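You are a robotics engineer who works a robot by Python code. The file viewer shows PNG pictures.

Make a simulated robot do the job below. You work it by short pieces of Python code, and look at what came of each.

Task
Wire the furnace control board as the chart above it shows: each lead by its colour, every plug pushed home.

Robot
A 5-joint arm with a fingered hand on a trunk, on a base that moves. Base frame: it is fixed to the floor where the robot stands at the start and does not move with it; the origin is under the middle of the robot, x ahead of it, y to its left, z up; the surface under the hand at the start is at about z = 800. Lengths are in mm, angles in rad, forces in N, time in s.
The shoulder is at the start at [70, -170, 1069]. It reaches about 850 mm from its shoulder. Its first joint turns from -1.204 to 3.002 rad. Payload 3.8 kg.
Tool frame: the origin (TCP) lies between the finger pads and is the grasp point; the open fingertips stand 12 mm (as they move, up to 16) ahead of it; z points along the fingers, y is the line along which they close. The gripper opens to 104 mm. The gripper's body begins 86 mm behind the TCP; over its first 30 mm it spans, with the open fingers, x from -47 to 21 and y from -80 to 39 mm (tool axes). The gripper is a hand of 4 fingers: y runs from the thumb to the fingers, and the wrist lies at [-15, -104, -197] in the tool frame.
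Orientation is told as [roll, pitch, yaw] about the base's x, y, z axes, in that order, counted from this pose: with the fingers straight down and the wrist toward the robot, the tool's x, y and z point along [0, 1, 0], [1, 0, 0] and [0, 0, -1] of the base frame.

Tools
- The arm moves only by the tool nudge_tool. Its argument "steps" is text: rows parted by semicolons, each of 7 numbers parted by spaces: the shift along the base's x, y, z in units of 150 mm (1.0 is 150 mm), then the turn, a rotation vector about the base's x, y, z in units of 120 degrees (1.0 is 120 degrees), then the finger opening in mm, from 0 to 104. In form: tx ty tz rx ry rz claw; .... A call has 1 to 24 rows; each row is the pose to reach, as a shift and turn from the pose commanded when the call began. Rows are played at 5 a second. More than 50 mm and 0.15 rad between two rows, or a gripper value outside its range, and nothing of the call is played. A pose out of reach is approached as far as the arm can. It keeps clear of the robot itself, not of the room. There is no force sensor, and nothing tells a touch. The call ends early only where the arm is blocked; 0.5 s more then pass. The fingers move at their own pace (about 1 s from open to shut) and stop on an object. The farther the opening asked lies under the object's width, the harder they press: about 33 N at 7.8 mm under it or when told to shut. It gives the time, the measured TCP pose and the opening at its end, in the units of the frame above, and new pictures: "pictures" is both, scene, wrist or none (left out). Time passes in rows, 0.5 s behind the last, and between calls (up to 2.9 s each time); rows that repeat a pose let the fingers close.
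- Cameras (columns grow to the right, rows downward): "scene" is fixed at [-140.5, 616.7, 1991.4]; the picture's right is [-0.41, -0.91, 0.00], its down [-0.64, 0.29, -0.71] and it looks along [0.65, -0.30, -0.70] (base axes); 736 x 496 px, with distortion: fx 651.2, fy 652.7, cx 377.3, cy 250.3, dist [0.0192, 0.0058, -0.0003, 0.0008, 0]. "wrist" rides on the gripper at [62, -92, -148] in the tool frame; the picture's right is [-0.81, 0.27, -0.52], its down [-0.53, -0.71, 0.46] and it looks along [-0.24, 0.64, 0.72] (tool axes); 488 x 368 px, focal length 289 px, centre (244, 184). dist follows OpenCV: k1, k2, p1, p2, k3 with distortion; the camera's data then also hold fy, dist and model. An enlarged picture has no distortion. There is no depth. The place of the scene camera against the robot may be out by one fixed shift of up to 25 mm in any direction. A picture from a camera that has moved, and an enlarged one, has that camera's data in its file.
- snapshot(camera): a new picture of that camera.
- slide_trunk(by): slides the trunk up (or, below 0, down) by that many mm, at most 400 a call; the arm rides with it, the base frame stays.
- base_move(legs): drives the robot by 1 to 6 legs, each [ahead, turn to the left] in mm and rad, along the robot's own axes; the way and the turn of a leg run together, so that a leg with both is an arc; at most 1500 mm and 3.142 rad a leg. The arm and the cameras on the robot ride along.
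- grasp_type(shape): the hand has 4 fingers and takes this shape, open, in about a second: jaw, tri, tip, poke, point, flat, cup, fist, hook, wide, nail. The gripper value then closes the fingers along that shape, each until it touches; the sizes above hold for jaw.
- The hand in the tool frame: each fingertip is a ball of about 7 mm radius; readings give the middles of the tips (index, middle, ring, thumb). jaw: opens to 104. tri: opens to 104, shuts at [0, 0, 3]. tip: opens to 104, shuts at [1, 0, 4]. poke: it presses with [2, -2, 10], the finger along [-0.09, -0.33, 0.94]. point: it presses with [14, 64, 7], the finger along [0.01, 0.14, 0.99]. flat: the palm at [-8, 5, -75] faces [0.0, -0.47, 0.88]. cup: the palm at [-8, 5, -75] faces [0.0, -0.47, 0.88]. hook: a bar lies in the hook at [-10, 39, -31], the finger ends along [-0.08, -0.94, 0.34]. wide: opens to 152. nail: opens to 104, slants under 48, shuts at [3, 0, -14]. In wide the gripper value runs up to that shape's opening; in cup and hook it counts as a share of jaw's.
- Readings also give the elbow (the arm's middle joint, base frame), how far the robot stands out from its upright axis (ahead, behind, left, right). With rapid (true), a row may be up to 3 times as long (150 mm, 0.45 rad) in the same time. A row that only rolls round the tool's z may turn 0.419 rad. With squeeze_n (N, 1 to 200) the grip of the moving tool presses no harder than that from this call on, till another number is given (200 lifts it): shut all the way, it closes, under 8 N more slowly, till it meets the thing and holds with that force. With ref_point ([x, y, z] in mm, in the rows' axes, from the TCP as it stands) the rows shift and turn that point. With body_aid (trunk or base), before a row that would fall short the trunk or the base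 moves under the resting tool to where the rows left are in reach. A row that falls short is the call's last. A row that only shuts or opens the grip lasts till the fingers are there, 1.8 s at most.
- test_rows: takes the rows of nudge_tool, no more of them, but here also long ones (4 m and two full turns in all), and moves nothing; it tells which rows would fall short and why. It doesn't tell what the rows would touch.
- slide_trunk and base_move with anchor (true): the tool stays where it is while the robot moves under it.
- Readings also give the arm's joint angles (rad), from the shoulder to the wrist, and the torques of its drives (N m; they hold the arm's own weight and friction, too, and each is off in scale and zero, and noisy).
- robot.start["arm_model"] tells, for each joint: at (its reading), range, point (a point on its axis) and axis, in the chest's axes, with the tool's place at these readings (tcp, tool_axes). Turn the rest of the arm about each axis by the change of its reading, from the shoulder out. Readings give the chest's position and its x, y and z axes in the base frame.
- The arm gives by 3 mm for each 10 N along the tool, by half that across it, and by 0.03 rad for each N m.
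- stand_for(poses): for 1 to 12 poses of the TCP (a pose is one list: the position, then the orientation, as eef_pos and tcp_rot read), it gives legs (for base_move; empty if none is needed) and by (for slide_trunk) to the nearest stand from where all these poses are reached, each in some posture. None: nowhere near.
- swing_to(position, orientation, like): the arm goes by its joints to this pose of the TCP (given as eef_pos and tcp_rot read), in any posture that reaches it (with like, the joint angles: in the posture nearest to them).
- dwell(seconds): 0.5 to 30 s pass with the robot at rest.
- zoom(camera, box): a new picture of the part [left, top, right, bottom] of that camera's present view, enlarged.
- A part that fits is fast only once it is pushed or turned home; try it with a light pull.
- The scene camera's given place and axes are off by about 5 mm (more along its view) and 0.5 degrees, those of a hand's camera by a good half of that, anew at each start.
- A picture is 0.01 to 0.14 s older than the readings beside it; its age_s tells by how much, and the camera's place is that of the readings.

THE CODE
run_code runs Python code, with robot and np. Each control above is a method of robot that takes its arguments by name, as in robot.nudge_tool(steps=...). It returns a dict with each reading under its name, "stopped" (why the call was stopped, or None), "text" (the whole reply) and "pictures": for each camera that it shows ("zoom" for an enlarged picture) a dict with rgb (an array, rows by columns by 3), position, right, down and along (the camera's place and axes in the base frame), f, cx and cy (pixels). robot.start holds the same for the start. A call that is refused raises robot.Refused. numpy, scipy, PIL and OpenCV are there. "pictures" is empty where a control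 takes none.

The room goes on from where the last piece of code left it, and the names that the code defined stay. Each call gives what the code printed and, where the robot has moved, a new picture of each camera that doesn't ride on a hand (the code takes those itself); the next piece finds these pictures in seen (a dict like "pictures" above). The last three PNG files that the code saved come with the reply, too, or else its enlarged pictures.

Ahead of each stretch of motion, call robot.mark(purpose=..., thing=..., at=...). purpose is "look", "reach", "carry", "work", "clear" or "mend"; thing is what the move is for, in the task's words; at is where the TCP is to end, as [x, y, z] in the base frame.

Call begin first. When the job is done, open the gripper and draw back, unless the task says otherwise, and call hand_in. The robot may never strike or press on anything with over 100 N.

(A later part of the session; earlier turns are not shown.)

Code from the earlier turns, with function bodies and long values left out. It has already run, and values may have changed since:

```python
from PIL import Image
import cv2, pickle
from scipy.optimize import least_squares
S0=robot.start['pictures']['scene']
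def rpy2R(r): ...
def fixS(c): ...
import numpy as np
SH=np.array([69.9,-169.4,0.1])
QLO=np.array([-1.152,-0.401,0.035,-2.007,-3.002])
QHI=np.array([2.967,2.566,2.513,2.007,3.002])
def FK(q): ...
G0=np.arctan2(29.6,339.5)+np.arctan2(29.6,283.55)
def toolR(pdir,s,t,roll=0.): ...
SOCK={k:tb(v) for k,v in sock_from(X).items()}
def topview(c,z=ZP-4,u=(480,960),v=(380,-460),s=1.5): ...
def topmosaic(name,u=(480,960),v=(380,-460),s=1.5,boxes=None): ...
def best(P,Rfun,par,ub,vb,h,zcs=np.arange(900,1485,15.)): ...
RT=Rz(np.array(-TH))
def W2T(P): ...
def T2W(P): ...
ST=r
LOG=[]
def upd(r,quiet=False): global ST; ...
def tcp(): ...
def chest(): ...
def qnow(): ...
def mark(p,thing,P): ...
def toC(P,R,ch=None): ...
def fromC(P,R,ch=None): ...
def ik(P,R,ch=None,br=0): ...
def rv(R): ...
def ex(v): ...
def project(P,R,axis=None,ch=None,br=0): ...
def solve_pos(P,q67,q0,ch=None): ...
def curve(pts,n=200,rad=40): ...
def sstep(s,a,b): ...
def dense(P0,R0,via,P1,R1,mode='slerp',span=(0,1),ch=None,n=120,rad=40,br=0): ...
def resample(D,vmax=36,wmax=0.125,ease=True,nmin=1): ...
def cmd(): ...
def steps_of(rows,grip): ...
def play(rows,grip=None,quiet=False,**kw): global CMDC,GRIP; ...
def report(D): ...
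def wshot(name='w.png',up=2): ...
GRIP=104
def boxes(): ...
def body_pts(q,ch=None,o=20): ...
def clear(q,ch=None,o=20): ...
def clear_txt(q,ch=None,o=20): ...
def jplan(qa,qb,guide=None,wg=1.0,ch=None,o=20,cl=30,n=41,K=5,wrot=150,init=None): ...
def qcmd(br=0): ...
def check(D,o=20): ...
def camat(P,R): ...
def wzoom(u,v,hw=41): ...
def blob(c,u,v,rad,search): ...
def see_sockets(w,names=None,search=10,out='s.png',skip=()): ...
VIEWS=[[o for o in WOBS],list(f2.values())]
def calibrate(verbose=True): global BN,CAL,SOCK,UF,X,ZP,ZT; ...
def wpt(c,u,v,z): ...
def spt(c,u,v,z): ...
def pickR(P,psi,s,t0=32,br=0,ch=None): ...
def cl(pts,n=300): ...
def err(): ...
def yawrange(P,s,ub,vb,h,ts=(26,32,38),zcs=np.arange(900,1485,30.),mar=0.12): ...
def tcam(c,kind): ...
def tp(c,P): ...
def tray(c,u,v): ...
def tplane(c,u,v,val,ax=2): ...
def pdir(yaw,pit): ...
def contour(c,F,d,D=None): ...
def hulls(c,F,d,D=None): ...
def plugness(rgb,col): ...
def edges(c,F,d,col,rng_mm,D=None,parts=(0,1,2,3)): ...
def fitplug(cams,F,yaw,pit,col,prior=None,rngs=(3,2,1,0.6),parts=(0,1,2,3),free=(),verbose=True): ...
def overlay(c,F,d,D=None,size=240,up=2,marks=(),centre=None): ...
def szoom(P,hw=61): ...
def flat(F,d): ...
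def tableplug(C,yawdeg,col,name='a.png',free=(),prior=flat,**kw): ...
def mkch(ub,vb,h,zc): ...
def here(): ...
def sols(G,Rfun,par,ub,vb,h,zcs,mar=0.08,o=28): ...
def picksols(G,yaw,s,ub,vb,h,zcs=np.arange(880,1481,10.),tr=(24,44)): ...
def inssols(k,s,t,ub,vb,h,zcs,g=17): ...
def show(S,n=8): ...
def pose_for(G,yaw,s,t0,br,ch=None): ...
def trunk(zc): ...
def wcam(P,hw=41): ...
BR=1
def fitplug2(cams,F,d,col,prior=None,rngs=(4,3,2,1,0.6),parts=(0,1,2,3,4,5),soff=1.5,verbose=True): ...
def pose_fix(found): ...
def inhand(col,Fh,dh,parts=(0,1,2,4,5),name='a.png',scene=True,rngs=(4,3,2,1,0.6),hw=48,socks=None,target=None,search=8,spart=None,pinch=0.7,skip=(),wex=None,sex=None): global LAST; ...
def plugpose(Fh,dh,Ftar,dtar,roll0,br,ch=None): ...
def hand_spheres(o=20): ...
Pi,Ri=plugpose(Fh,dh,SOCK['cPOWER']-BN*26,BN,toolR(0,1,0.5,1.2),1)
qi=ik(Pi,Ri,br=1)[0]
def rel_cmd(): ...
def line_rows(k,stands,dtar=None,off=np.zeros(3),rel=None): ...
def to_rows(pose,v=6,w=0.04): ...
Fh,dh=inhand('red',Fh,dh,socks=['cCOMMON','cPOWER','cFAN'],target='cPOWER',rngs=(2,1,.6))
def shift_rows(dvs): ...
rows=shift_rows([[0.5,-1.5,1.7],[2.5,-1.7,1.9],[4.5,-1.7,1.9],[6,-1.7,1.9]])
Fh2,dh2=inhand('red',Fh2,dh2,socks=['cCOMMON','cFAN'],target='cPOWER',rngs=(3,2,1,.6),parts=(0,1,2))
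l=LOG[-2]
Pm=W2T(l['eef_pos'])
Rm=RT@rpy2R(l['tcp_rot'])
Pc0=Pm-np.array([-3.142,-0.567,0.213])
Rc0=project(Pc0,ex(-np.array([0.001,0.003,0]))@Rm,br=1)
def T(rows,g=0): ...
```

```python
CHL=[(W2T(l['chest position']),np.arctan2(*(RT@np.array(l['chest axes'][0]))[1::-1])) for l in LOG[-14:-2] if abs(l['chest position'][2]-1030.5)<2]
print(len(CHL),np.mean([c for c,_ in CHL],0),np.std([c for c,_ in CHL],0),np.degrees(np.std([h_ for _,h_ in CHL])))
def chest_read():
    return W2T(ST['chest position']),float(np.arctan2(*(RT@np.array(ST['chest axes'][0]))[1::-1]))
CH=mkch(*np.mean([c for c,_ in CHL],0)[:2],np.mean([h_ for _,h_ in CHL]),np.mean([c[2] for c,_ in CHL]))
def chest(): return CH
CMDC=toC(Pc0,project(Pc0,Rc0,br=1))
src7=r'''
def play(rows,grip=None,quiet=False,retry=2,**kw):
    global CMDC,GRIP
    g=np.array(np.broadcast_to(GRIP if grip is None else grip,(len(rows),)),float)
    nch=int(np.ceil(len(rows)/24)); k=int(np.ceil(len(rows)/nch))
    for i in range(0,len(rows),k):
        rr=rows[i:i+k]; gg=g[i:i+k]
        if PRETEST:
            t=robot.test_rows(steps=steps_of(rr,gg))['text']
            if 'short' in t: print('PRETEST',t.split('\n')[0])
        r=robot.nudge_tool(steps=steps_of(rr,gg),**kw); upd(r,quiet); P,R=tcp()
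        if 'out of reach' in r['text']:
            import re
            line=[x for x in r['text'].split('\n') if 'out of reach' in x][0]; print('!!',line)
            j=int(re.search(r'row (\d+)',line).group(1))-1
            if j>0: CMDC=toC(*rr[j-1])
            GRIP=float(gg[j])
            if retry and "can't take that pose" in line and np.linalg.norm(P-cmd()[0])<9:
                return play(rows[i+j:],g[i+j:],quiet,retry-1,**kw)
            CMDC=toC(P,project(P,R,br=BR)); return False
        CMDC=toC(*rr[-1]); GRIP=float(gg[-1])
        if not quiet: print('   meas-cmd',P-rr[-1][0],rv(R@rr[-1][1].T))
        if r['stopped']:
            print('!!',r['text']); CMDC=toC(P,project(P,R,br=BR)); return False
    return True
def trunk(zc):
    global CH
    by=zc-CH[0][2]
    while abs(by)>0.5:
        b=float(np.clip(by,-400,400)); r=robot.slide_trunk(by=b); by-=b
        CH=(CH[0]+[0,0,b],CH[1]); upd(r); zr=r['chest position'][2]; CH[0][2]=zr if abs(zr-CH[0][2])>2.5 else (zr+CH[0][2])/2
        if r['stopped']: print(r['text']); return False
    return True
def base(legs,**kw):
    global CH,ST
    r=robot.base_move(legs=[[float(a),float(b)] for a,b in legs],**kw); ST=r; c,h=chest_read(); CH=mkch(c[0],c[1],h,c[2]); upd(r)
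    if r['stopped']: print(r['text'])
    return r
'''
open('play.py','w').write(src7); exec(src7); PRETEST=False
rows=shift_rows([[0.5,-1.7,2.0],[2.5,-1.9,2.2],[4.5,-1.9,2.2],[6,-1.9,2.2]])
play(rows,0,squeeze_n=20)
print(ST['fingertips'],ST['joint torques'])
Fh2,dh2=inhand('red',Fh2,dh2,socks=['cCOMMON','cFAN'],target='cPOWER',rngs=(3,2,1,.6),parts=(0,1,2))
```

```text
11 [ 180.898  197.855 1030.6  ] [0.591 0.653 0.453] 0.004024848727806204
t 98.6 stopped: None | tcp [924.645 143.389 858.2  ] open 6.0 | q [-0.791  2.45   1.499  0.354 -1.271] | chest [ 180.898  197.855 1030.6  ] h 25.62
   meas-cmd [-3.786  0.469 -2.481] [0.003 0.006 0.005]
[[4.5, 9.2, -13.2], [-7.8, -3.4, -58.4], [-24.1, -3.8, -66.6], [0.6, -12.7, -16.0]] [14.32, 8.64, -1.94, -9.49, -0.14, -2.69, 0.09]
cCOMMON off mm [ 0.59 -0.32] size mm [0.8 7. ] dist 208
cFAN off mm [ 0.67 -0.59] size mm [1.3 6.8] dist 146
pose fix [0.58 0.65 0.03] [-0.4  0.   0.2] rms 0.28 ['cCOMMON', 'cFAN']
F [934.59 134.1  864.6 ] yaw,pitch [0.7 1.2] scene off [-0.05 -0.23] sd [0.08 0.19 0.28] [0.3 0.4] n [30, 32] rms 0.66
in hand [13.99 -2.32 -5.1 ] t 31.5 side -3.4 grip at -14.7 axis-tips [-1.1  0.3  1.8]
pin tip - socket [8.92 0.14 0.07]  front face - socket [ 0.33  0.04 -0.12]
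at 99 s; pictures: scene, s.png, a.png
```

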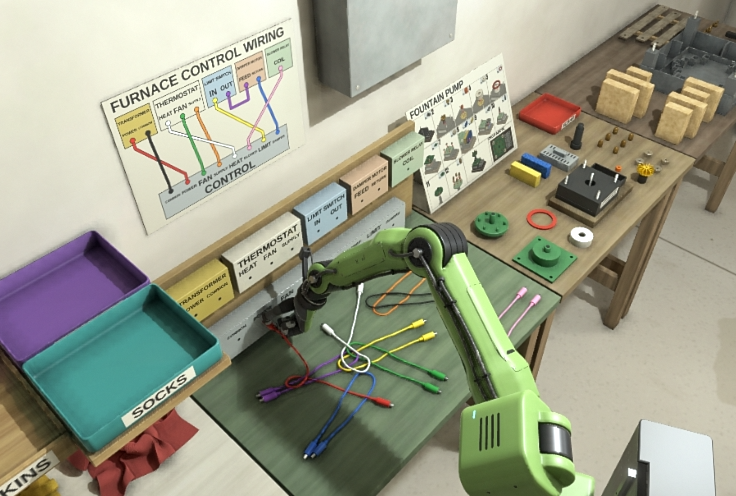

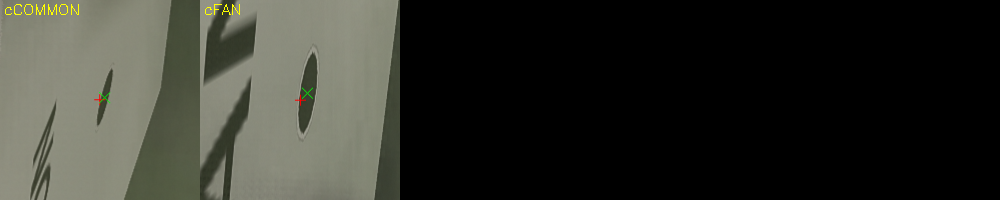

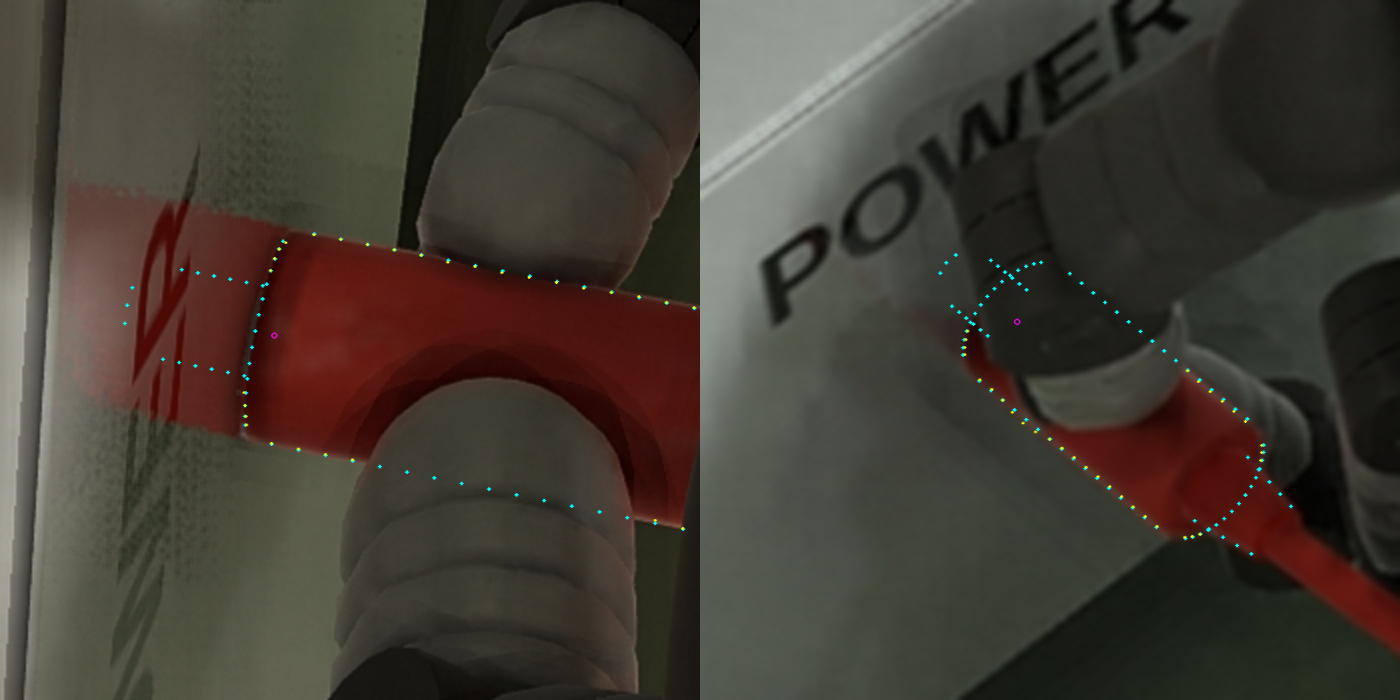

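```python
rows=shift_rows([[-3,0.5,-0.8],[-6,0.7,-1.2],[-9,0.7,-1.2],[-10,0.7,-1.2]])
play(rows,0,squeeze_n=8)
print(ST['fingertips'],ST['joint torques'])
Fh2,dh2=inhand('red',Fh2+3*dh2,dh2,socks=['cCOMMON','cFAN'],target='cPOWER',rngs=(3,2,1,.6),parts=(0,1,2))
```

```text
t 99.7 stopped: None | tcp [921.079 141.835 860.2  ] open 5.3 | q [-0.766  2.426  1.536  0.33  -1.279] | chest [ 180.898  197.855 1030.6  ] h 25.62
   meas-cmd [ 2.648 -1.926  0.444] [ 0.001  0.001 -0.   ]
[[4.5, 9.2, -13.2], [-7.8, -3.4, -58.4], [-24.1, -3.8, -66.6], [2.2, -12.7, -15.0]] [12.53, 8.54, -1.43, -1.52, -0.11, 0.5, -0.19]
cCOMMON off mm [ 0.39 -0.5 ] size mm [1.  7.1] dist 211
cFAN off mm [ 0.38 -0.75] size mm [1.5 6.8] dist 146
pose fix [0.31 0.75 0.1 ] [-0.2  0.  -0.2] rms 0.27 ['cCOMMON', 'cFAN']
F [934.57 133.96 864.78] yaw,pitch [0.4 0.8] scene off [-0.08 -0.14] sd [0.05 0.17 0.24] [0.2 0.3] n [34, 31] rms 0.58
in hand [16.26 -1.41 -1.3 ] t 31.8 side -2.8 grip at -17.7 axis-tips [-2.1  1.2  3.5]
pin tip - socket [ 8.9  -0.05  0.18]  front face - socket [ 0.31 -0.1   0.05]
at 100 s; pictures: scene, s.png, a.png
```

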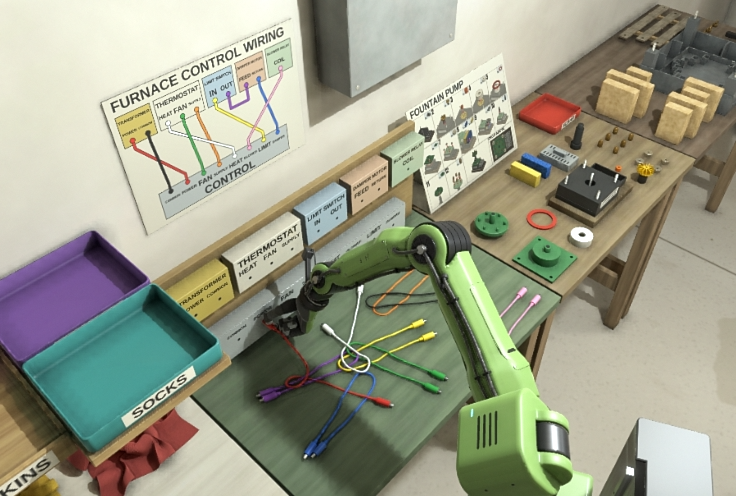

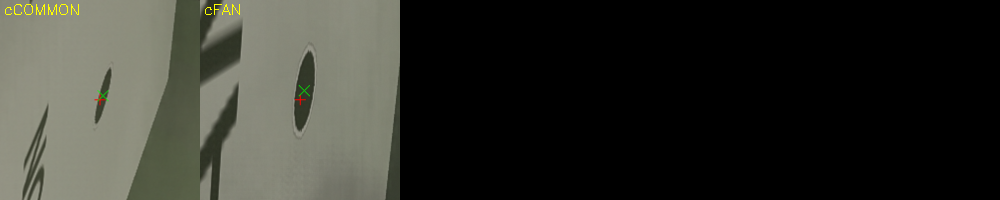

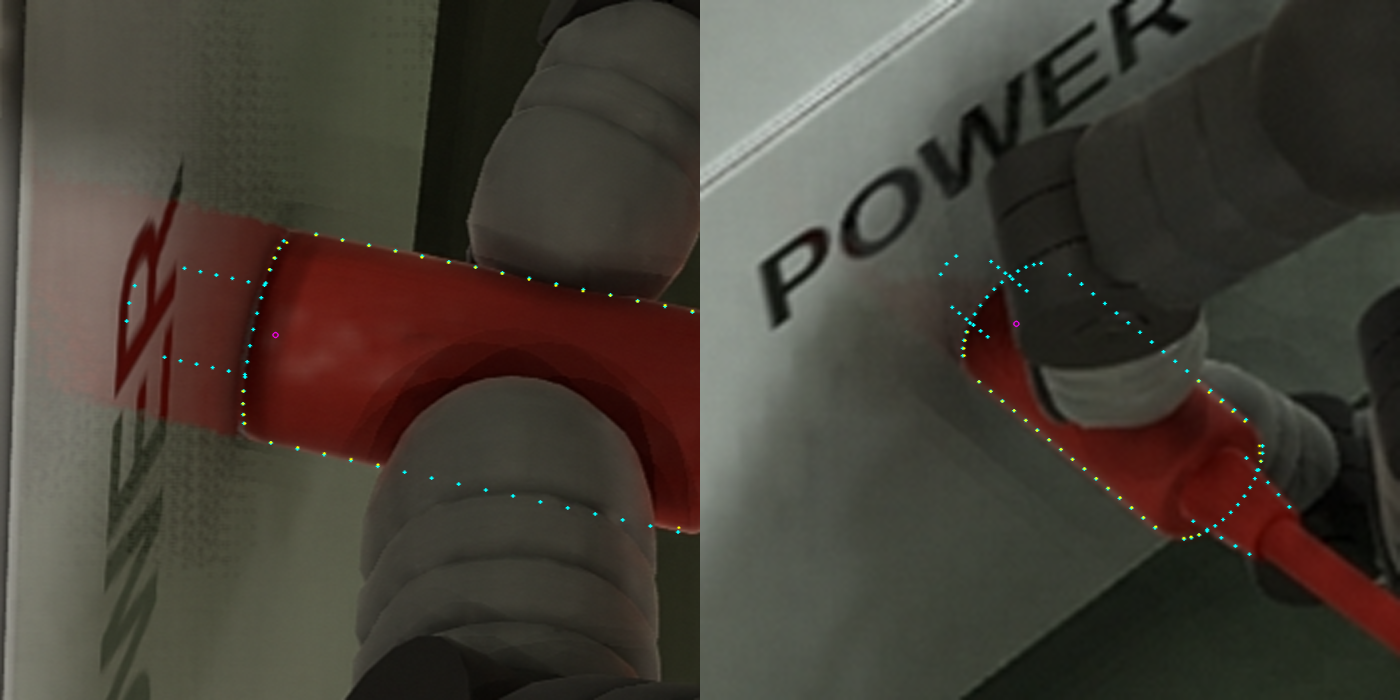

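```python
VIEWS.append(LAST['found'])
ub,vb,h,zc=here()
cands={'W1':((848,25),-3,'white'),'W2':((882,-118),-50,'white'),'G2':((570,-17),195,'green'),'G1':((579,-53),190,'green'),'O1':((828,-305),-92,'orange'),'O2':((788,-305),-90,'orange'),
       'K1':((708,-268),-130,'black'),'K2':((689,-249),-132,'black'),'Y1':((700,-125),-110,'yellow'),'Y2':((660,-110),-112,'yellow'),'Pk1':((583,-376),-86,'pink'),'Pk2':((545,-378),-87,'pink')}
def scan(C,yawd,hs=range(-30,91,10),vbs=None,ubs=None,tr=(26,35)):
    G=np.r_[C[:2],806.]
    for ub_ in ubs or [ub]:
      for vb_ in vbs or [vb]:
        line=''
        for hd in hs:
            S=picksols(G,np.radians(yawd),1,ub_,vb_,np.radians(hd),np.arange(880,1481,20.),tr)
            if len(S): b=S[S[:,3].argmax()]; line+=f' | h{hd}: br{int(b[2])} z{b[0]:.0f} t{b[1]:.0f} m{b[3]:.2f} n{len(S)}'
        if line: print(f'  ub{ub_:.0f} vb{vb_:.0f}',line)
for k in ('W1','W2','G2','O2','K2','Y2','Pk1'):
    print(k); scan(*cands[k][:2],vbs=[-500,-350,-200,-50,50,vb,350,500])
```

```text
W1
  ub181 vb-200  | h80: br0 z1260 t27 m0.18 n2
  ub181 vb-50  | h70: br0 z1320 t28 m0.21 n3
  ub181 vb50  | h60: br0 z1300 t28 m0.29 n3 | h70: br0 z1400 t30 m0.13 n1
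  ub181 vb198  | h40: br0 z1200 t26 m0.20 n3 | h50: br0 z1340 t26 m0.40 n3 | h60: br0 z1420 t27 m0.28 n3
  ub181 vb350  | h30: br0 z1240 t29 m0.58 n2 | h40: br0 z1340 t29 m0.52 n2 | h50: br0 z1380 t33 m0.27 n2
  ub181 vb500  | h10: br0 z1060 t35 m0.54 n1 | h20: br0 z1240 t31 m0.65 n1 | h30: br0 z1320 t31 m0.24 n1
W2
G2
  ub181 vb-500  | h90: br1 z1000 t35 m0.54 n3
  ub181 vb-350  | h70: br1 z980 t27 m0.37 n6 | h80: br1 z1120 t32 m0.34 n1
  ub181 vb-200  | h60: br1 z1100 t31 m0.32 n1 | h70: br1 z1180 t34 m0.16 n1
  ub181 vb-50  | h40: br1 z1080 t32 m0.30 n2
  ub181 vb50  | h30: br1 z1120 t31 m0.15 n1
  ub181 vb198  | h10: br1 z1100 t27 m0.10 n1
O2
K2
  ub181 vb-500  | h70: br1 z960 t34 m0.32 n5
  ub181 vb-350  | h50: br1 z1020 t26 m0.14 n8
Y2
  ub181 vb-500  | h90: br1 z960 t34 m0.17 n5
Pk1
  ub181 vb-200  | h30: br0 z1440 t31 m0.21 n3
  ub181 vb-50  | h20: br0 z1400 t30 m0.10 n1
at 100 s; pictures: none, as the robot has not moved
```

```python
def anypick(C,yawd,ub_,vb_,hd,dy=(0,),tr=(26,34)):
    best_=None
    for d_ in dy:
        S=picksols(np.r_[C[:2],806.],np.radians(yawd+d_),1,ub_,vb_,np.radians(hd),np.arange(880,1481,15.),tr)
        if len(S):
            b=S[S[:,3].argmax()]
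            if best_ is None or b[3]>best_[3]: best_=b
    return best_
def anyins(k,ub_,vb_,hd):
    S=inssols(k,1,30,ub_,vb_,np.radians(hd),np.arange(880,1481,60.))
    return None if not len(S) else S[S[:,3].argmax()]
fm=lambda b:'  -- ' if b is None else f'{int(b[2])}:{b[3]:.2f}'
for ub_ in (150,200):
  for hd in (45,60,75,90):
    for vb_ in (-650,-550,-450,-350,-250,-100):
        a=[anypick(*cands[k][:2],ub_,vb_,hd,(0,-8,8)) for k in ('G2','K2','Y2','Y1','O2','Pk1','Pk2')]
        if sum(x is not None for x in a)>=2:
            print(ub_,hd,vb_,' '.join(n+' '+fm(x) for n,x in zip(('G2','K2','Y2','Y1','O2','Pk1','Pk2'),a)),'||',' '.join(k+' '+fm(anyins(k,ub_,vb_,hd)) for k in ('cCOMMON','cFAN','hFAN','cLIMIT','IN')))
```

```text
150 45 -450 G2   --  K2   --  Y2   --  Y1   --  O2   --  Pk1 0:0.12 Pk2 0:0.09 || cCOMMON   --  cFAN   --  hFAN   --  cLIMIT 0:0.49 IN   -- 
200 45 -450 G2   --  K2   --  Y2   --  Y1   --  O2   --  Pk1 0:0.16 Pk2 0:0.16 || cCOMMON   --  cFAN   --  hFAN   --  cLIMIT 0:0.44 IN 0:0.30
200 90 -550 G2 1:0.42 K2 1:0.14 Y2   --  Y1   --  O2   --  Pk1   --  Pk2   --  || cCOMMON   --  cFAN 1:0.43 hFAN 1:0.31 cLIMIT 0:0.53 IN 0:0.88
at 100 s; pictures: none, as the robot has not moved
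```

```python
Fw1,dw1,im=tableplug((848,25),-3,'white','a.png'); 
G=Fw1-17*dw1; G[2]=806.; yaw=np.arctan2(dw1[1],dw1[0])
for hd in (35,40,45,50,55):
    print('h',hd); show(picksols(G,yaw,1,ub,vb,np.radians(hd),np.arange(880,1481,8.),(26,34)),4)
for hd in (25.6,45):
  for k in ('cHEAT','hHEAT'):
    print(hd,k); show(inssols(k,1,30,ub,vb,np.radians(hd),np.arange(900,1481,80.)),14)
```

```text
F [861.159  24.475 807.638] yaw,pitch [-3.3  0. ] [] sd [0.11 0.12 0.16] [0.3 0.5] n [50] rms 0.32
h 35
h 40
   zc 1160 par 33.1 br 0 mar 0.15 [ 0.01  0.83  1.75 -1.85  2.48]
   zc 1168 par 31.8 br 0 mar 0.15 [ 0.02  0.82  1.73 -1.85  2.46]
   zc 1184 par 29.1 br 0 mar 0.18 [ 0.04  0.79  1.68 -1.83  2.42]
   zc 1200 par 26.3 br 0 mar 0.19 [ 0.06  0.77  1.62 -1.81  2.38]
h 45
   zc 1240 par 33.0 br 0 mar 0.35 [-0.13  0.81  1.58 -1.65  2.63]
   zc 1248 par 31.7 br 0 mar 0.36 [-0.11  0.8   1.55 -1.64  2.61]
   zc 1264 par 29.1 br 0 mar 0.39 [-0.08  0.77  1.48 -1.62  2.57]
   zc 1280 par 26.5 br 0 mar 0.41 [-0.05  0.74  1.41 -1.59  2.52]
h 50
   zc 1296 par 33.2 br 0 mar 0.25 [-0.2   0.79  1.41 -1.49  2.75]
   zc 1304 par 32.0 br 0 mar 0.27 [-0.19  0.78  1.37 -1.48  2.73]
   zc 1320 par 29.6 br 0 mar 0.33 [-0.15  0.75  1.3  -1.45  2.68]
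   zc 1336 par 27.1 br 0 mar 0.38 [-0.1   0.73  1.22 -1.41  2.63]
h 55
   zc 1344 par 33.0 br 0 mar 0.17 [-0.24  0.76  1.22 -1.34  2.84]
   zc 1352 par 31.8 br 0 mar 0.20 [-0.22  0.75  1.18 -1.32  2.81]
   zc 1368 par 29.4 br 0 mar 0.25 [-0.16  0.72  1.09 -1.28  2.75]
   zc 1384 par 26.9 br 0 mar 0.32 [-0.11  0.7   0.99 -1.24  2.7 ]
25.6 cHEAT
   zc 1060 par 5.0 br 0 mar 0.16 [ 0.64  0.78  1.5  -1.85  1.83]
   zc 1140 par 5.6 br 0 mar 0.32 [ 0.5   0.74  1.43 -1.68  1.93]
   zc 1220 par 8.2 br 0 mar 0.52 [ 0.43  0.68  1.3  -1.48  2.01]
   zc 1300 par 12.1 br 0 mar 0.70 [ 0.41  0.62  1.07 -1.24  2.06]
   zc 1380 par 16.9 br 0 mar 0.30 [ 0.5   0.55  0.68 -0.91  2.06]
   zc 900 par 90.7 br 1 mar 0.56 [-0.51  1.97  0.93  1.17 -1.49]
   zc 980 par 85.1 br 1 mar 0.53 [-0.63  1.94  1.01  1.01 -1.62]
   zc 1060 par 74.3 br 1 mar 0.38 [-0.8   1.97  1.08  0.8  -1.72]
   zc 1140 par 59.9 br 1 mar 0.17 [-1.01  2.07  1.15  0.53 -1.77]
25.6 hHEAT
   zc 1300 par 31.0 br 0 mar 0.21 [ 0.68  0.34  1.44 -1.79  2.14]
   zc 1380 par 31.8 br 0 mar 0.43 [ 0.59  0.32  1.32 -1.57  2.18]
   zc 1460 par 33.3 br 0 mar 0.69 [ 0.55  0.29  1.11 -1.32  2.21]
   zc 1060 par 74.6 br 1 mar 0.10 [-0.56  2.45  1.48  0.55 -1.21]
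   zc 1140 par 69.0 br 1 mar 0.11 [-0.7   2.46  1.53  0.39 -1.27]
45 cHEAT
   zc 1060 par -36.2 br 0 mar 0.08 [-0.13  1.31  1.59 -1.92  2.21]
   zc 1140 par -27.0 br 0 mar 0.23 [-0.12  1.17  1.49 -1.77  2.3 ]
   zc 1140 par 93.5 br 0 mar 0.23 [-0.65  1.4   0.59  1.22 -1.87]
   zc 1220 par -18.0 br 0 mar 0.42 [-0.09  1.04  1.35 -1.58  2.38]
   zc 1300 par -8.9 br 0 mar 0.58 [-0.03  0.92  1.15 -1.34  2.42]
   zc 1380 par 0.4 br 0 mar 0.44 [ 0.09  0.8   0.82 -1.02  2.41]
45 hHEAT
   zc 1300 par 103.3 br 0 mar 0.61 [-0.52  1.38  1.32  0.55 -1.78]
   zc 1380 par 10.8 br 0 mar 0.25 [ 0.32  0.69  1.45 -1.74  2.36]
   zc 1460 par 14.8 br 0 mar 0.50 [ 0.28  0.62  1.26 -1.49  2.43]
at 100 s; pictures: a.png
```

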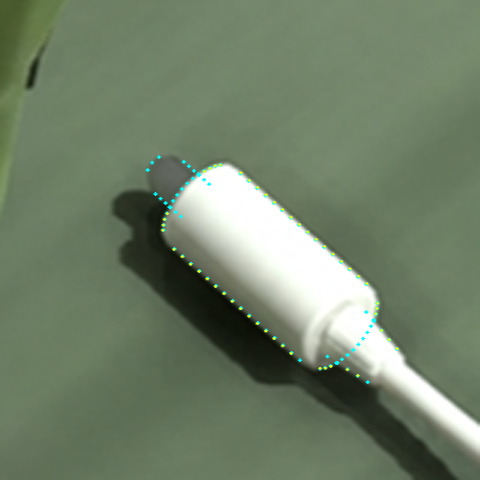

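```python
def release_rows(back=42,extra=np.zeros(3)):
    P0,R0c=cmd(); P1=P0-R0c[:,2]*back-BN*6+extra; R1=project(P1,R0c,br=BR)
    return [cmd()]*3+resample(dense(P0,R0c,[],P1,R1,br=BR,n=30),18)
mark('clear','red lead plug',cmd()[0]+[-30,-35,40])
play(release_rows(50,np.array([0,0,22.])),25)
Image.fromarray(szoom(SOCK['cPOWER']-[60,0,20],80)['rgb']).save('b.png')
H1=np.radians(45); ZC=1262.
ch1=mkch(ub,vb,H1,ZC); Pg,Rg,t=pose_for(G,yaw,1,29,0,ch1); print(t)
Pa=Pg+[0,0,75]; Ra=project(Pa,Rg,ch=ch1,br=0); qa=ik(Pa,Ra,ch1,0)[0]; print(qa,clear_txt(qa,ch1))
ch0=mkch(ub,vb,h,ZC)
print('trunk rise',clear_txt(qcmd(1),mkch(ub,vb,h,(ZC+zc)/2)),clear_txt(qcmd(1),ch0))
D=jplan(qcmd(1),qa,wg=0.2,ch=ch0,o=25,cl=45); report(D); print(clear_txt(np.array([d_[2] for d_ in D]),ch0)); rows=resample(D,42,0.135); print(len(rows))
for i in range(0,160,16): print(D[i][0].round(0),D[i][2].round(2))
```

```text
t 102.8 stopped: None | tcp [886.664 105.001 899.3  ] open 24.9 | q [-0.597  2.162  1.51   0.614 -1.478] | chest [ 180.898  197.855 1030.6  ] h 25.62
   meas-cmd [0.556 0.457 1.06 ] [0.005 0.001 0.002]
29.45220891768202
[-0.085  0.868  1.673 -1.852  2.562] {'table': (71, 1)}
trunk rise {'strip': (73, 3), 'dev': (43, 12), 'back': (72, 12)} {'dev': (47, 2)}
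bad 0 min margin [0.549 0.402 0.454 0.155 0.44 ] max jump 0.029
{'table': (71, 1), 'dev': (47, 2)}
44
[ 886.  105. 1130.] [-0.6   2.16  1.51  0.61 -1.48]
[ 886.   79. 1103.] [-0.51  1.91  1.69  0.32 -1.14]
[ 883.   56. 1079.] [-0.43  1.68  1.85 -0.   -0.79]
[ 877.   26. 1055.] [-0.36  1.49  1.96 -0.35 -0.44]
[ 863.   -8. 1033.] [-0.31  1.36  2.03 -0.68 -0.05]
[ 847.  -41. 1011.] [-0.27  1.28  2.06 -0.95  0.37]
[829. -75. 987.] [-0.26  1.23  2.04 -1.19  0.83]
[ 809. -108.  960.] [-0.25  1.17  2.   -1.4   1.29]
[ 789. -138.  930.] [-0.22  1.08  1.93 -1.59  1.72]
[ 772. -165.  899.] [-0.16  0.97  1.82 -1.74  2.15]
at 103 s; pictures: scene, b.png
```

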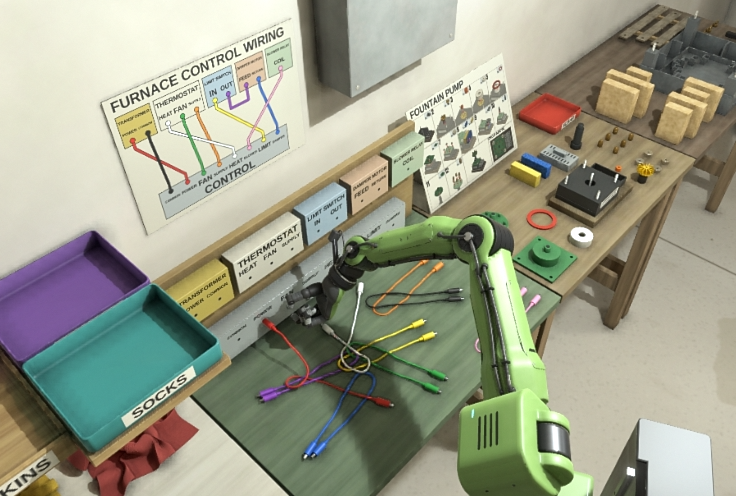

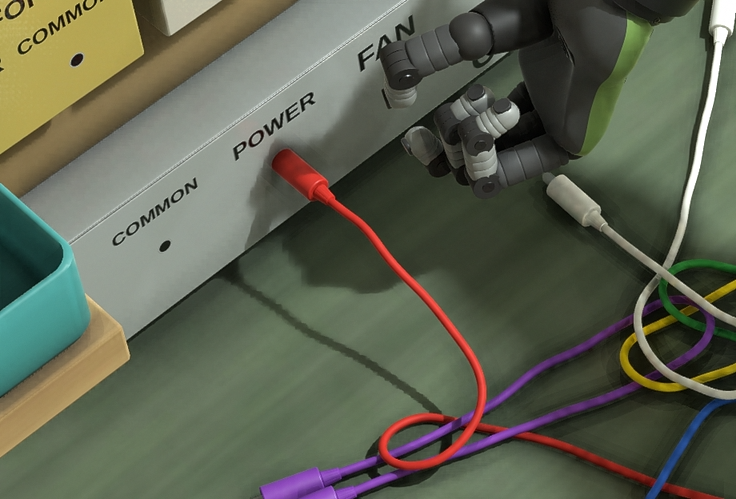

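```python
mark('reach','white lead plug',Pg)
trunk(ZC)
D=jplan(qcmd(1),qa,wg=0.2,o=25,cl=60); check(D,25); rows=resample(D,44,0.14); print(len(rows))
BR=0
ok=play(rows,23)
print([clear_txt(qa,mkch(ub,vb,x,ZC)) for x in np.linspace(h,H1,3)])
if ok:
    base([[0,H1-here()[2]]]); w=wshot()
```

```text
t 105.9 stopped: None | tcp [ 885.416  106.167 1130.2  ] open 24.9 | q [-0.599  2.162  1.511  0.614 -1.477] | chest [ 180.898  197.855 1262.   ] h 25.62
bad 0 min margin [0.549 0.402 0.436 0.155 0.44 ] max jump 0.029
clear {'table': (70, 1), 'dev': (47, 2)}
path [(886, 104, 1128), (874, 76, 1090), (868, 24, 1048), (844, -30, 1013), (815, -91, 970), (784, -142, 922), (753, -187, 866)]
42
t 110.8 stopped: None | tcp [ 843.512  -30.283 1016.2  ] open 22.4 | q [-0.265  1.278  2.089 -0.956  0.349] | chest [ 180.898  197.855 1261.3  ] h 25.62
   meas-cmd [-1.269  0.597  2.827] [ 0.002 -0.001 -0.001]
t 115.4 stopped: None | tcp [ 753.05  -186.237  868.   ] open 22.4 | q [-0.084  0.867  1.681 -1.862  2.564] | chest [ 180.898  197.855 1261.3  ] h 25.62
   meas-cmd [-0.797  1.037  1.283] [ 0.002  0.    -0.001]
[{'table': (71, 1)}, {'table': (71, 1)}, {'table': (71, 1)}]
t 117.1 stopped: None | tcp [848.872  28.651 868.4  ] open 22.4 | q [-0.086  0.867  1.681 -1.862  2.562] | chest [ 181.387  198.823 1260.7  ] h 45.32
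at 117 s; pictures: scene, w.png
```

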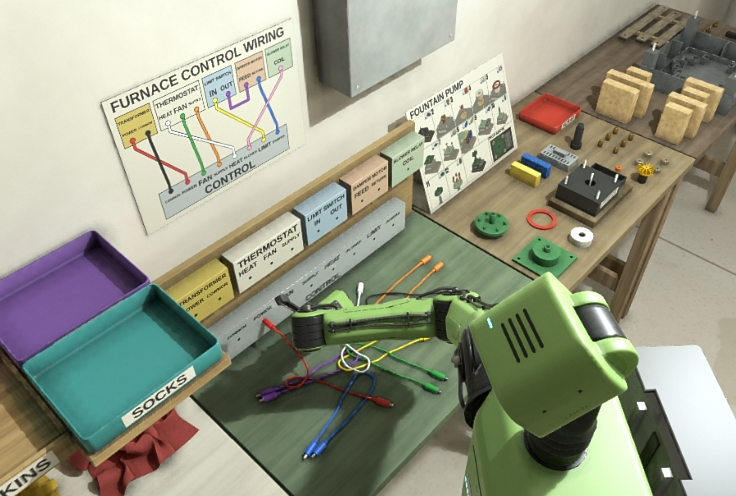

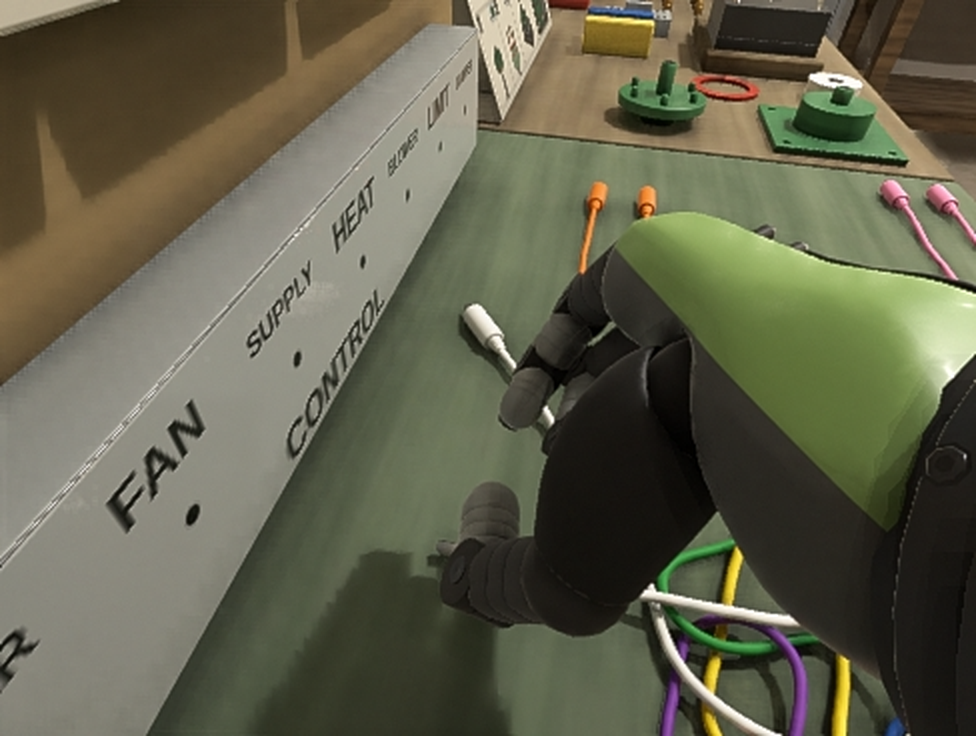

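```python
def true_err(socks=None):
    f=list(see_sockets(wshot(None),socks,search=8,out=None).values()); dP,dR=pose_fix(f)
    if len(f)>1: VIEWS.append(f)
    return tcp()[0]+dP-cmd()[0]
def descend(G,yaw,s,t0,E,o=23,press=0.,v=16):
    Pg,Rg,t=pose_for(G-E-[0,0,press],yaw,s,t0,BR); print('tilt',round(t,1),'q',ik(Pg,Rg,br=BR)[0],clear_txt(ik(Pg,Rg,br=BR)[0],o=o))
    P0,R0c=cmd(); Pm=Pg+[0,0,16]
    rows=resample(dense(P0,R0c,[],Pm,project(Pm,Rg,br=BR),br=BR,n=40),v,ease=False) if np.linalg.norm(P0-Pm)>3 else []
    for dz in (8,3,0): rows.append((Pg+[0,0,dz],project(Pg+[0,0,dz],Rg,br=BR)))
    ok=play(rows,o); P,R=tcp(); print('tips',[(P+R@np.array(ST['fingertips'][i])).round(1) for i in (0,3)],ST['joint torques'],LOG[-2]['joint torques']); return ok
def look(G,name='a.png',hw=55):
    c=wcam(G,hw); cs=szoom(G,50)
    Image.fromarray(np.hstack([cv2.resize(c['rgb'],(662,499),interpolation=cv2.INTER_CUBIC),cs['rgb']])).save(name)
E=true_err(['cFAN','cSUPPLY','cHEAT','cBLOWER']); print(E)
descend(G,yaw,1,29,E); look(G)
```

```text
cFAN off mm [ 1.33 -2.39] size mm [3.5 7.1] dist 172
cSUPPLY off mm [ 0.93 -1.98] size mm [2.9 6.5] dist 224
cHEAT off mm [ 0.68 -1.75] size mm [2.4 6.5] dist 276
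cBLOWER off mm [ 0.5  -1.61] size mm [1.9 6.6] dist 328
pose fix [-0.02  2.57 -0.45] [ 0.2  0.3 -1.1] rms 0.72 ['cFAN', 'cSUPPLY', 'cHEAT', 'cBLOWER']
[-1.768  1.884  1.835]
tilt 30.5 q [-0.103  0.784  1.491 -1.603  2.598] {'table': (-3, 0)}
t 119.0 stopped: None | tcp [850.553  23.301 793.7  ] open 22.8 | q [-0.099  0.784  1.497 -1.616  2.595] | chest [ 181.387  198.823 1260.7  ] h 45.32
   meas-cmd [-0.643  0.533  3.023] [-0.001  0.    -0.003]
tips [array([844.6,   4.3, 806.7]), array([847.6,  42.9, 807.7])] [6.01, 11.01, -0.66, 2.86, -0.18, 0.21, -0.15] [6.49, 13.75, -1.31, 2.99, -0.03, -0.34, -0.07]
at 119 s; pictures: scene, a.png
```

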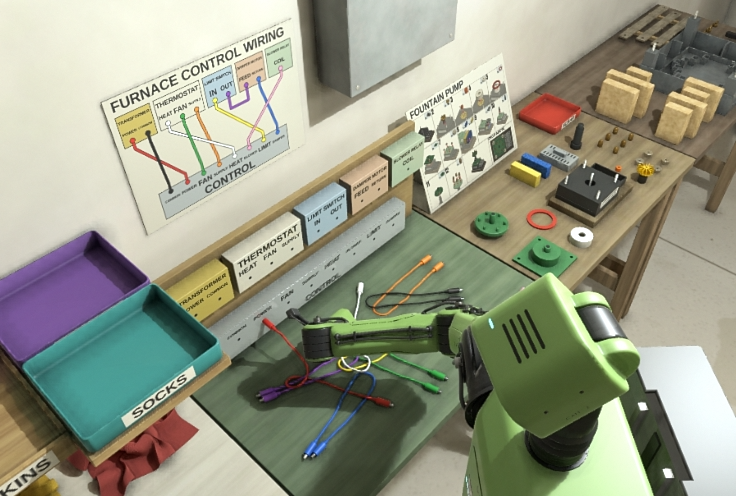

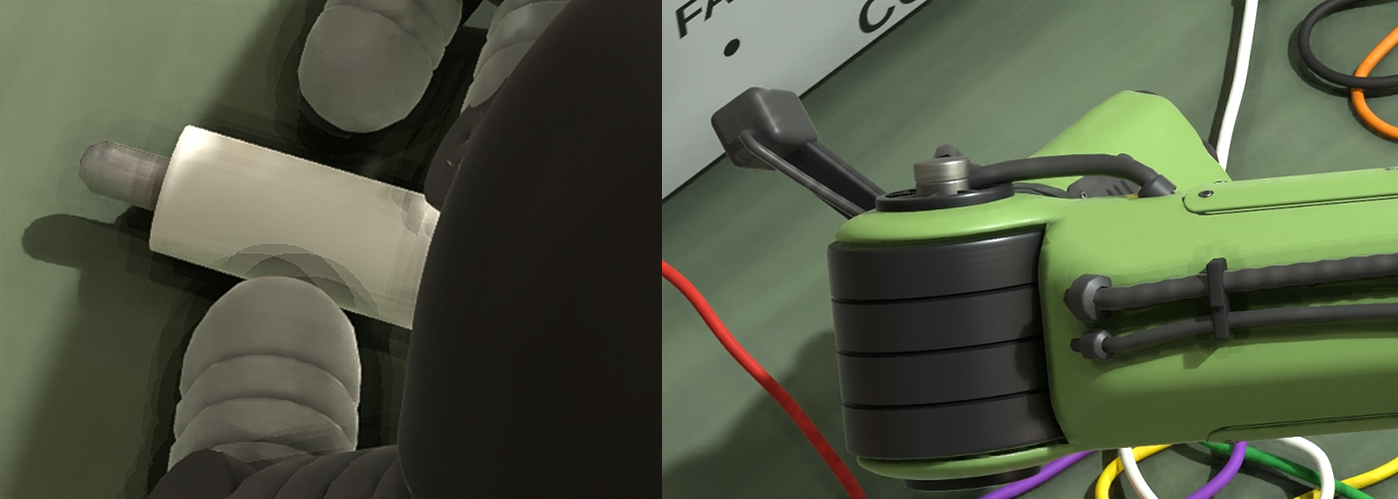

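```python
def grab(lift=45,dxy=(0,0),v=11):
    P0,R0c=cmd(); P1=P0+[dxy[0],dxy[1],lift]; R1=project(P1,R0c,br=BR)
    rows=[cmd()]*4+resample(dense(P0,R0c,[P0+[0,0,lift*0.4]],P1,R1,br=BR,n=40,rad=10),v)
    ok=play(rows,0,squeeze_n=5); print(ST['opening'],ST['fingertips']); return ok
FH0=np.array([17.2,-1.8,-4.8]); DH0=np.array([0.866,-0.02,0.5])
mark('carry','white lead plug',SOCK['cHEAT']-[20,0,0])
grab(45,(-10,0))
Fh,dh=inhand('white',FH0,DH0,scene=False)
def via_q(P,q67,q0):
    q,e=solve_pos(np.array(P,float),np.array(q67,float),q0); assert e<0.1; return q
def qpose(q): return fromC(*FK(q)[:2])
qt=via_q([850,75,1290],[-1.75,2.55],qcmd()); print(qt,qpose(qt)[1]@dh,clear_txt(qt))
Pi,Ri=plugpose(Fh,dh,SOCK['cHEAT']-BN*20,BN,toolR(0,1,0.5,-0.2),0); qi=ik(Pi,Ri)[0]; print(qi,clear_txt(qi,o=10))
```

```text
t 121.9 stopped: None | tcp [840.331  22.664 838.3  ] open 7.6 | q [-0.147  0.846  1.66  -1.77   2.625] | chest [ 181.387  198.823 1260.7  ] h 45.32
   meas-cmd [-0.865 -0.104  2.623] [-0.002  0.001  0.003]
7.6 [[3.4, 10.1, -12.8], [-7.7, -3.4, -54.8], [-25.3, -5.6, -61.3], [3.1, -13.3, -14.8]]
F [852.85  21.53 852.2 ] yaw,pitch [-11.9  -5.1] scene off [0. 0.] sd [0.1  0.41 0.54] [1.2 1.5] n [27] rms 0.55
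in hand [18.04  1.15 -4.94] t 38.1 side 7.7 grip at -17.3 axis-tips [ 1.3  0.4 -1.7]
Traceback (most recent call last):
  File "code72", line 13, in <module>
    qt=via_q([850,75,1290],[-1.75,2.55],qcmd()); print(qt,qpose(qt)[1]@dh,clear_txt(qt))
  File "code72", line 11, in via_q
    q,e=solve_pos(np.array(P,float),np.array(q67,float),q0); assert e<0.1; return q
                                                                    ^^^^^
AssertionError
at 122 s; pictures: scene, a.png
```

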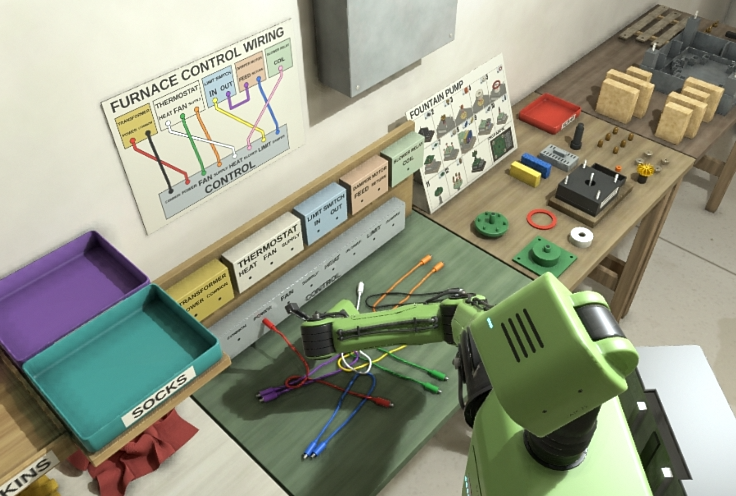

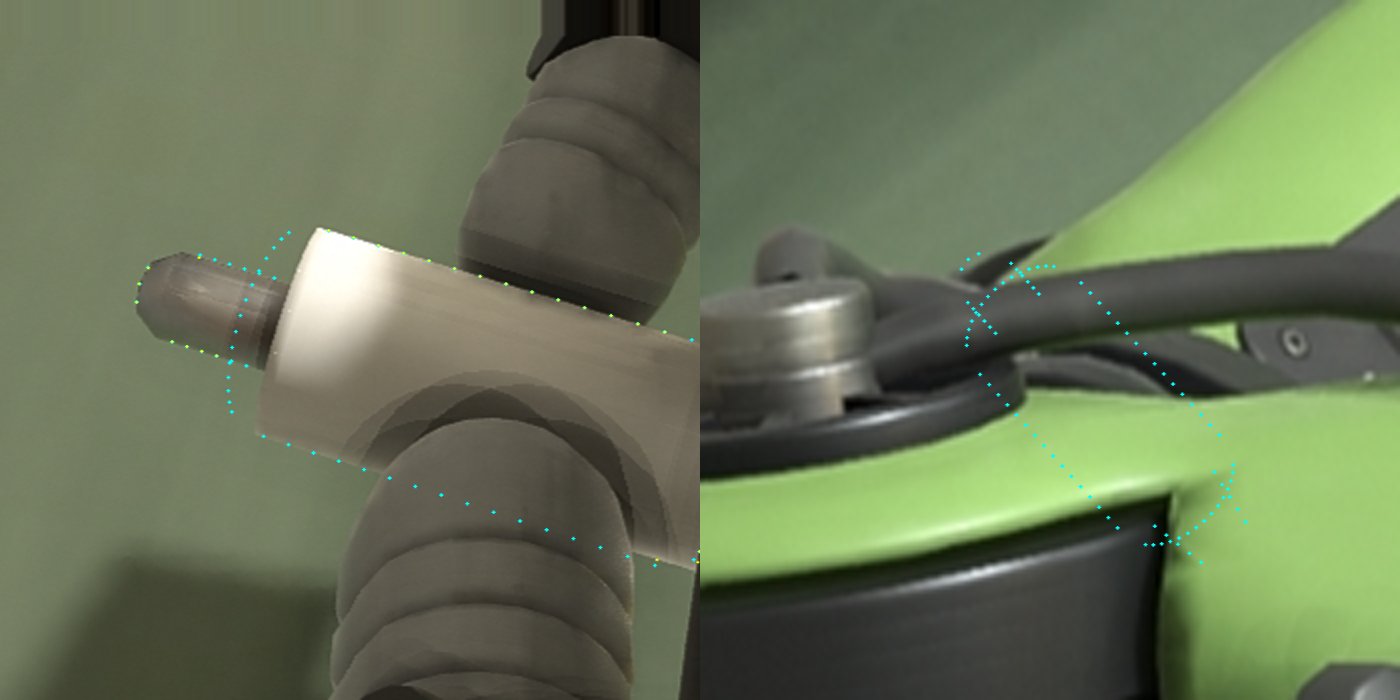

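```python
s_=open('fit.py').read(); i0=s_.index('def edges('); i1=s_.index('def fitplug(')
e_=s_[i0:i1].replace("if ids[i]<4:","if ids[i]<4 and col not in('white','black'):").replace("g=np.linalg.norm(L[4:]-L[:-4],axis=1)/(L[2:-2].mean(1)+30); thr=0.12",
 "L=np.log(L+12); L=np.c_[L.mean(1),3.5*(L[:,0]-L[:,1]),2*(L[:,2]-L[:,1])]; g=np.linalg.norm(L[4:]-L[:-4],axis=1); thr=0.09")
open('edges.py','w').write(e_); exec(e_)
Fh,dh=inhand('white',FH0,DH0,scene=False)
def free_q(P,qref,w=(1,1,1,1,1),want=None,ch=None,mar=0.15):
    """joint angles putting the TCP at P, near qref, inside the limits"""
    c,Rc=ch or chest(); Pc_=Rc.T@(np.array(P,float)-c)
    def f(q):
        p,R,_,_=FK(q); r=[(p-Pc_),np.array(w)*(q-qref),60*np.maximum(QLO+mar+np.array([0,0,G0+.1,0,0])-q,0),60*np.maximum(q-QHI+mar,0)]
        if want: r.append(want(Rc@R))
        return np.concatenate(r)
    return least_squares(f,qref).x
qt=free_q([850,75,1290],qcmd()); print(qt,qpose(qt)[0],qpose(qt)[1]@dh,clear_txt(qt))
Pi,Ri=plugpose(Fh,dh,SOCK['cHEAT']-BN*20,BN,toolR(0,1,0.5,-0.2),0); qi=ik(Pi,Ri)[0]; print(qi,clear_txt(qi,o=10))
```

```text
F [851.88  23.06 854.14] yaw,pitch [-2.1  7.9] scene off [0. 0.] sd [0.13 0.36 0.47] [0.6 0.8] n [48] rms 0.76
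in hand [18.23 -0.18 -7.22] t 24.5 side -1.2 grip at -16.3 axis-tips [ 0.1  1.8 -0.2]
[ 0.096  1.585  2.288 -1.886 -0.236] [ 850.427   75.292 1290.047] [ 0.185 -0.508 -0.842] {}
[-0.063  0.966  1.277 -1.583  2.337] {'table': (53, 1), 'strip': (29, 1), 'dev': (18, 12), 'back': (60, 12)}
at 122 s; pictures: a.png
```

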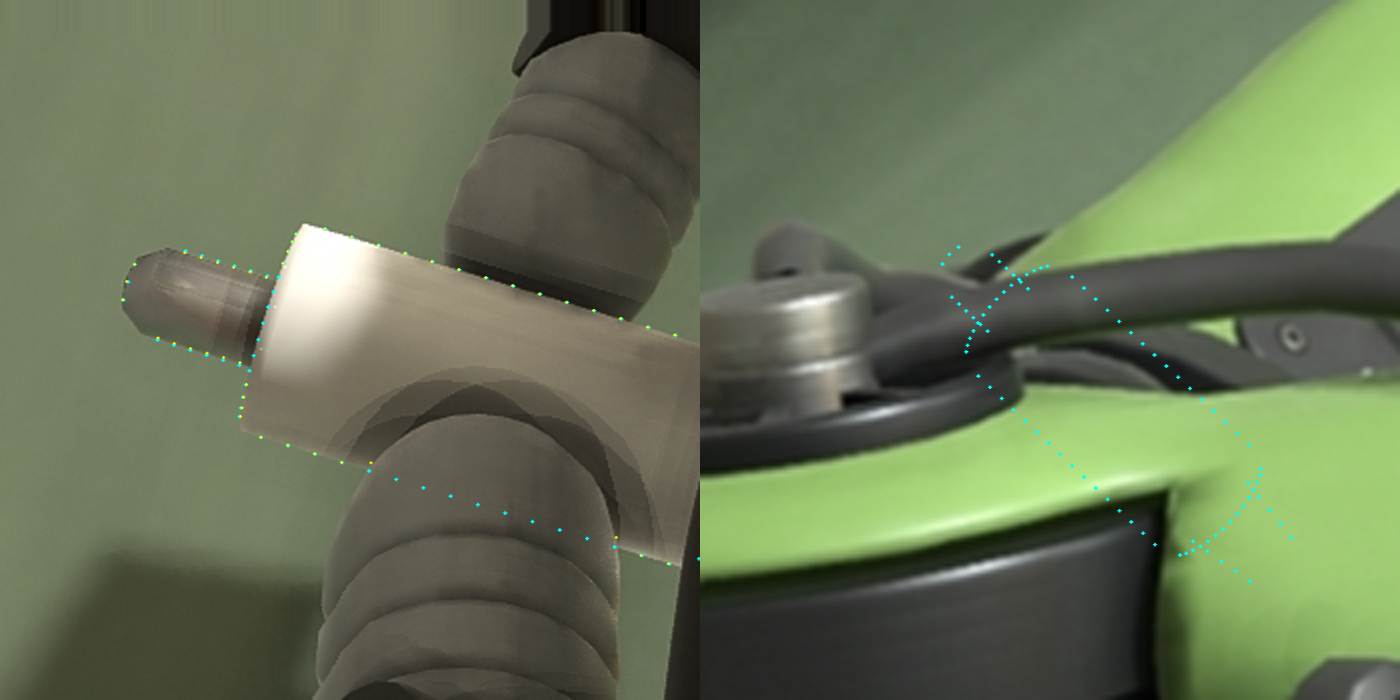

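```python
SCAM=W2T(fixS(S0)['position'])
def vis(q,ch,o=10):
    """clearance of the scene camera's sight lines (pin tip, plug middle, plug rear) from the arm"""
    c,Rc=ch; P,R,E_,W_=FK(q); pts,r=body_pts(q,ch,o); Wt=Rc@W_+c;Et=Rc@E_+c;St=Rc@SH+c
    pts=np.r_[pts,[Wt+(Et-Wt)*x for x in (.25,.75)],[Et+(St-Et)*x for x in (.25,.75)],[c+[0,0,300]+Rc@[40,0,0]]]; r=np.r_[r,48,48,55,55,140]
    out=[]
    for s in (8,-14,-30):
        A=Rc@(P+R@(FH0+s*DH0))+c; L=SCAM-A;L/=np.linalg.norm(L); w=pts-A; t=np.maximum(w@L,0); dd=np.linalg.norm(w-t[:,None]*L,axis=1)-r; out.append(int(dd[2:].min()))
    return out
def showins(k,ub_,vb_,hd,zcs=np.arange(900,1481,40.),t=30,minvis=-100):
    for a in inssols(k,1,t,ub_,vb_,np.radians(hd),zcs):
        ch=mkch(ub_,vb_,np.radians(hd),a[0]); v=vis(a[4:],ch)
        if max(v)>minvis: print('   zc %.0f roll %.0f br %d mar %.2f'%tuple(a[:4]),a[4:].round(2),'vis',v,{k_:x[0] for k_,x in clear_txt(a[4:],ch,13).items() if k_ in('table','dev')})
ub,vb,h,zc=here()
for hd in (45.3,35):
    print(hd,'cHEAT'); showins('cHEAT',ub,vb,hd,minvis=0)
print('hHEAT'); showins('hHEAT',ub,vb,45.3,minvis=0)
for yd in (45,70,95):
    print('pick',yd); show(picksols(np.array([850,60,806.]),np.radians(yd),1,ub,vb,h,np.arange(880,1481,8.),(27,33)),4)
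```

```text
45.3 cHEAT
   zc 1060 roll -37 br 0 mar 0.08 [-0.16  1.32  1.59 -1.92  2.22] vis [3, -14, -24] {'table': 42, 'dev': 45}
   zc 1100 roll -33 br 0 mar 0.15 [-0.15  1.24  1.55 -1.85  2.27] vis [4, -11, -19] {'table': 45, 'dev': 33}
   zc 1140 roll -28 br 0 mar 0.22 [-0.13  1.17  1.49 -1.78  2.31] vis [7, -7, -13] {'table': 48, 'dev': 25}
   zc 1140 roll 94 br 0 mar 0.22 [-0.65  1.39  0.57  1.24 -1.88] vis [21, 15, 7] {'table': 9, 'dev': 25}
   zc 1180 roll -23 br 0 mar 0.31 [-0.12  1.11  1.43 -1.69  2.35] vis [2, -7, -9] {'table': 50, 'dev': 19}
   zc 1180 roll 83 br 0 mar 0.22 [-0.78  1.43  0.69  1.02 -1.94] vis [16, 11, 7] {'table': 14, 'dev': 17}
   zc 1220 roll 69 br 0 mar 0.19 [-0.94  1.5   0.85  0.74 -1.98] vis [10, 6, 7] {'table': 22, 'dev': 17}
35 cHEAT
   zc 1140 roll 77 br 1 mar 0.42 [-0.84  1.69  0.97  0.82 -1.86] vis [14, 9, 7] {'table': 16, 'dev': 17}
   zc 1180 roll 66 br 1 mar 0.24 [-0.98  1.77  1.05  0.61 -1.88] vis [9, 5, 7] {'table': 24, 'dev': 17}
hHEAT
   zc 1300 roll 108 br 0 mar 0.68 [-0.47  1.32  1.28  0.62 -1.8 ] vis [22, 17, 7] {'dev': 13}
   zc 1340 roll 77 br 1 mar 0.37 [-0.82  1.7   1.45  0.22 -1.72] vis [9, 8, 7] {'dev': 13}
pick 45
   zc 1272 par 32.6 br 0 mar 0.64 [-0.47  0.98  1.6  -0.85  2.37]
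   zc 1288 par 31.1 br 0 mar 0.72 [-0.42  0.92  1.55 -0.84  2.29]
   zc 1304 par 29.3 br 0 mar 0.78 [-0.37  0.87  1.49 -0.83  2.21]
   zc 1320 par 27.3 br 0 mar 0.83 [-0.32  0.82  1.44 -0.83  2.13]
pick 70
   zc 1240 par 28.3 br 0 mar 0.39 [-0.76  1.32  1.59 -0.43  2.46]
   zc 1248 par 30.0 br 0 mar 0.45 [-0.71  1.25  1.56 -0.4   2.39]
   zc 1256 par 31.3 br 0 mar 0.49 [-0.67  1.19  1.53 -0.37  2.34]
   zc 1264 par 32.5 br 0 mar 0.52 [-0.63  1.14  1.49 -0.34  2.29]
pick 95
   zc 1232 par 30.2 br 0 mar 0.40 [-0.75  1.34  1.35  0.13  2.18]
at 122 s; pictures: none, as the robot has not moved
```

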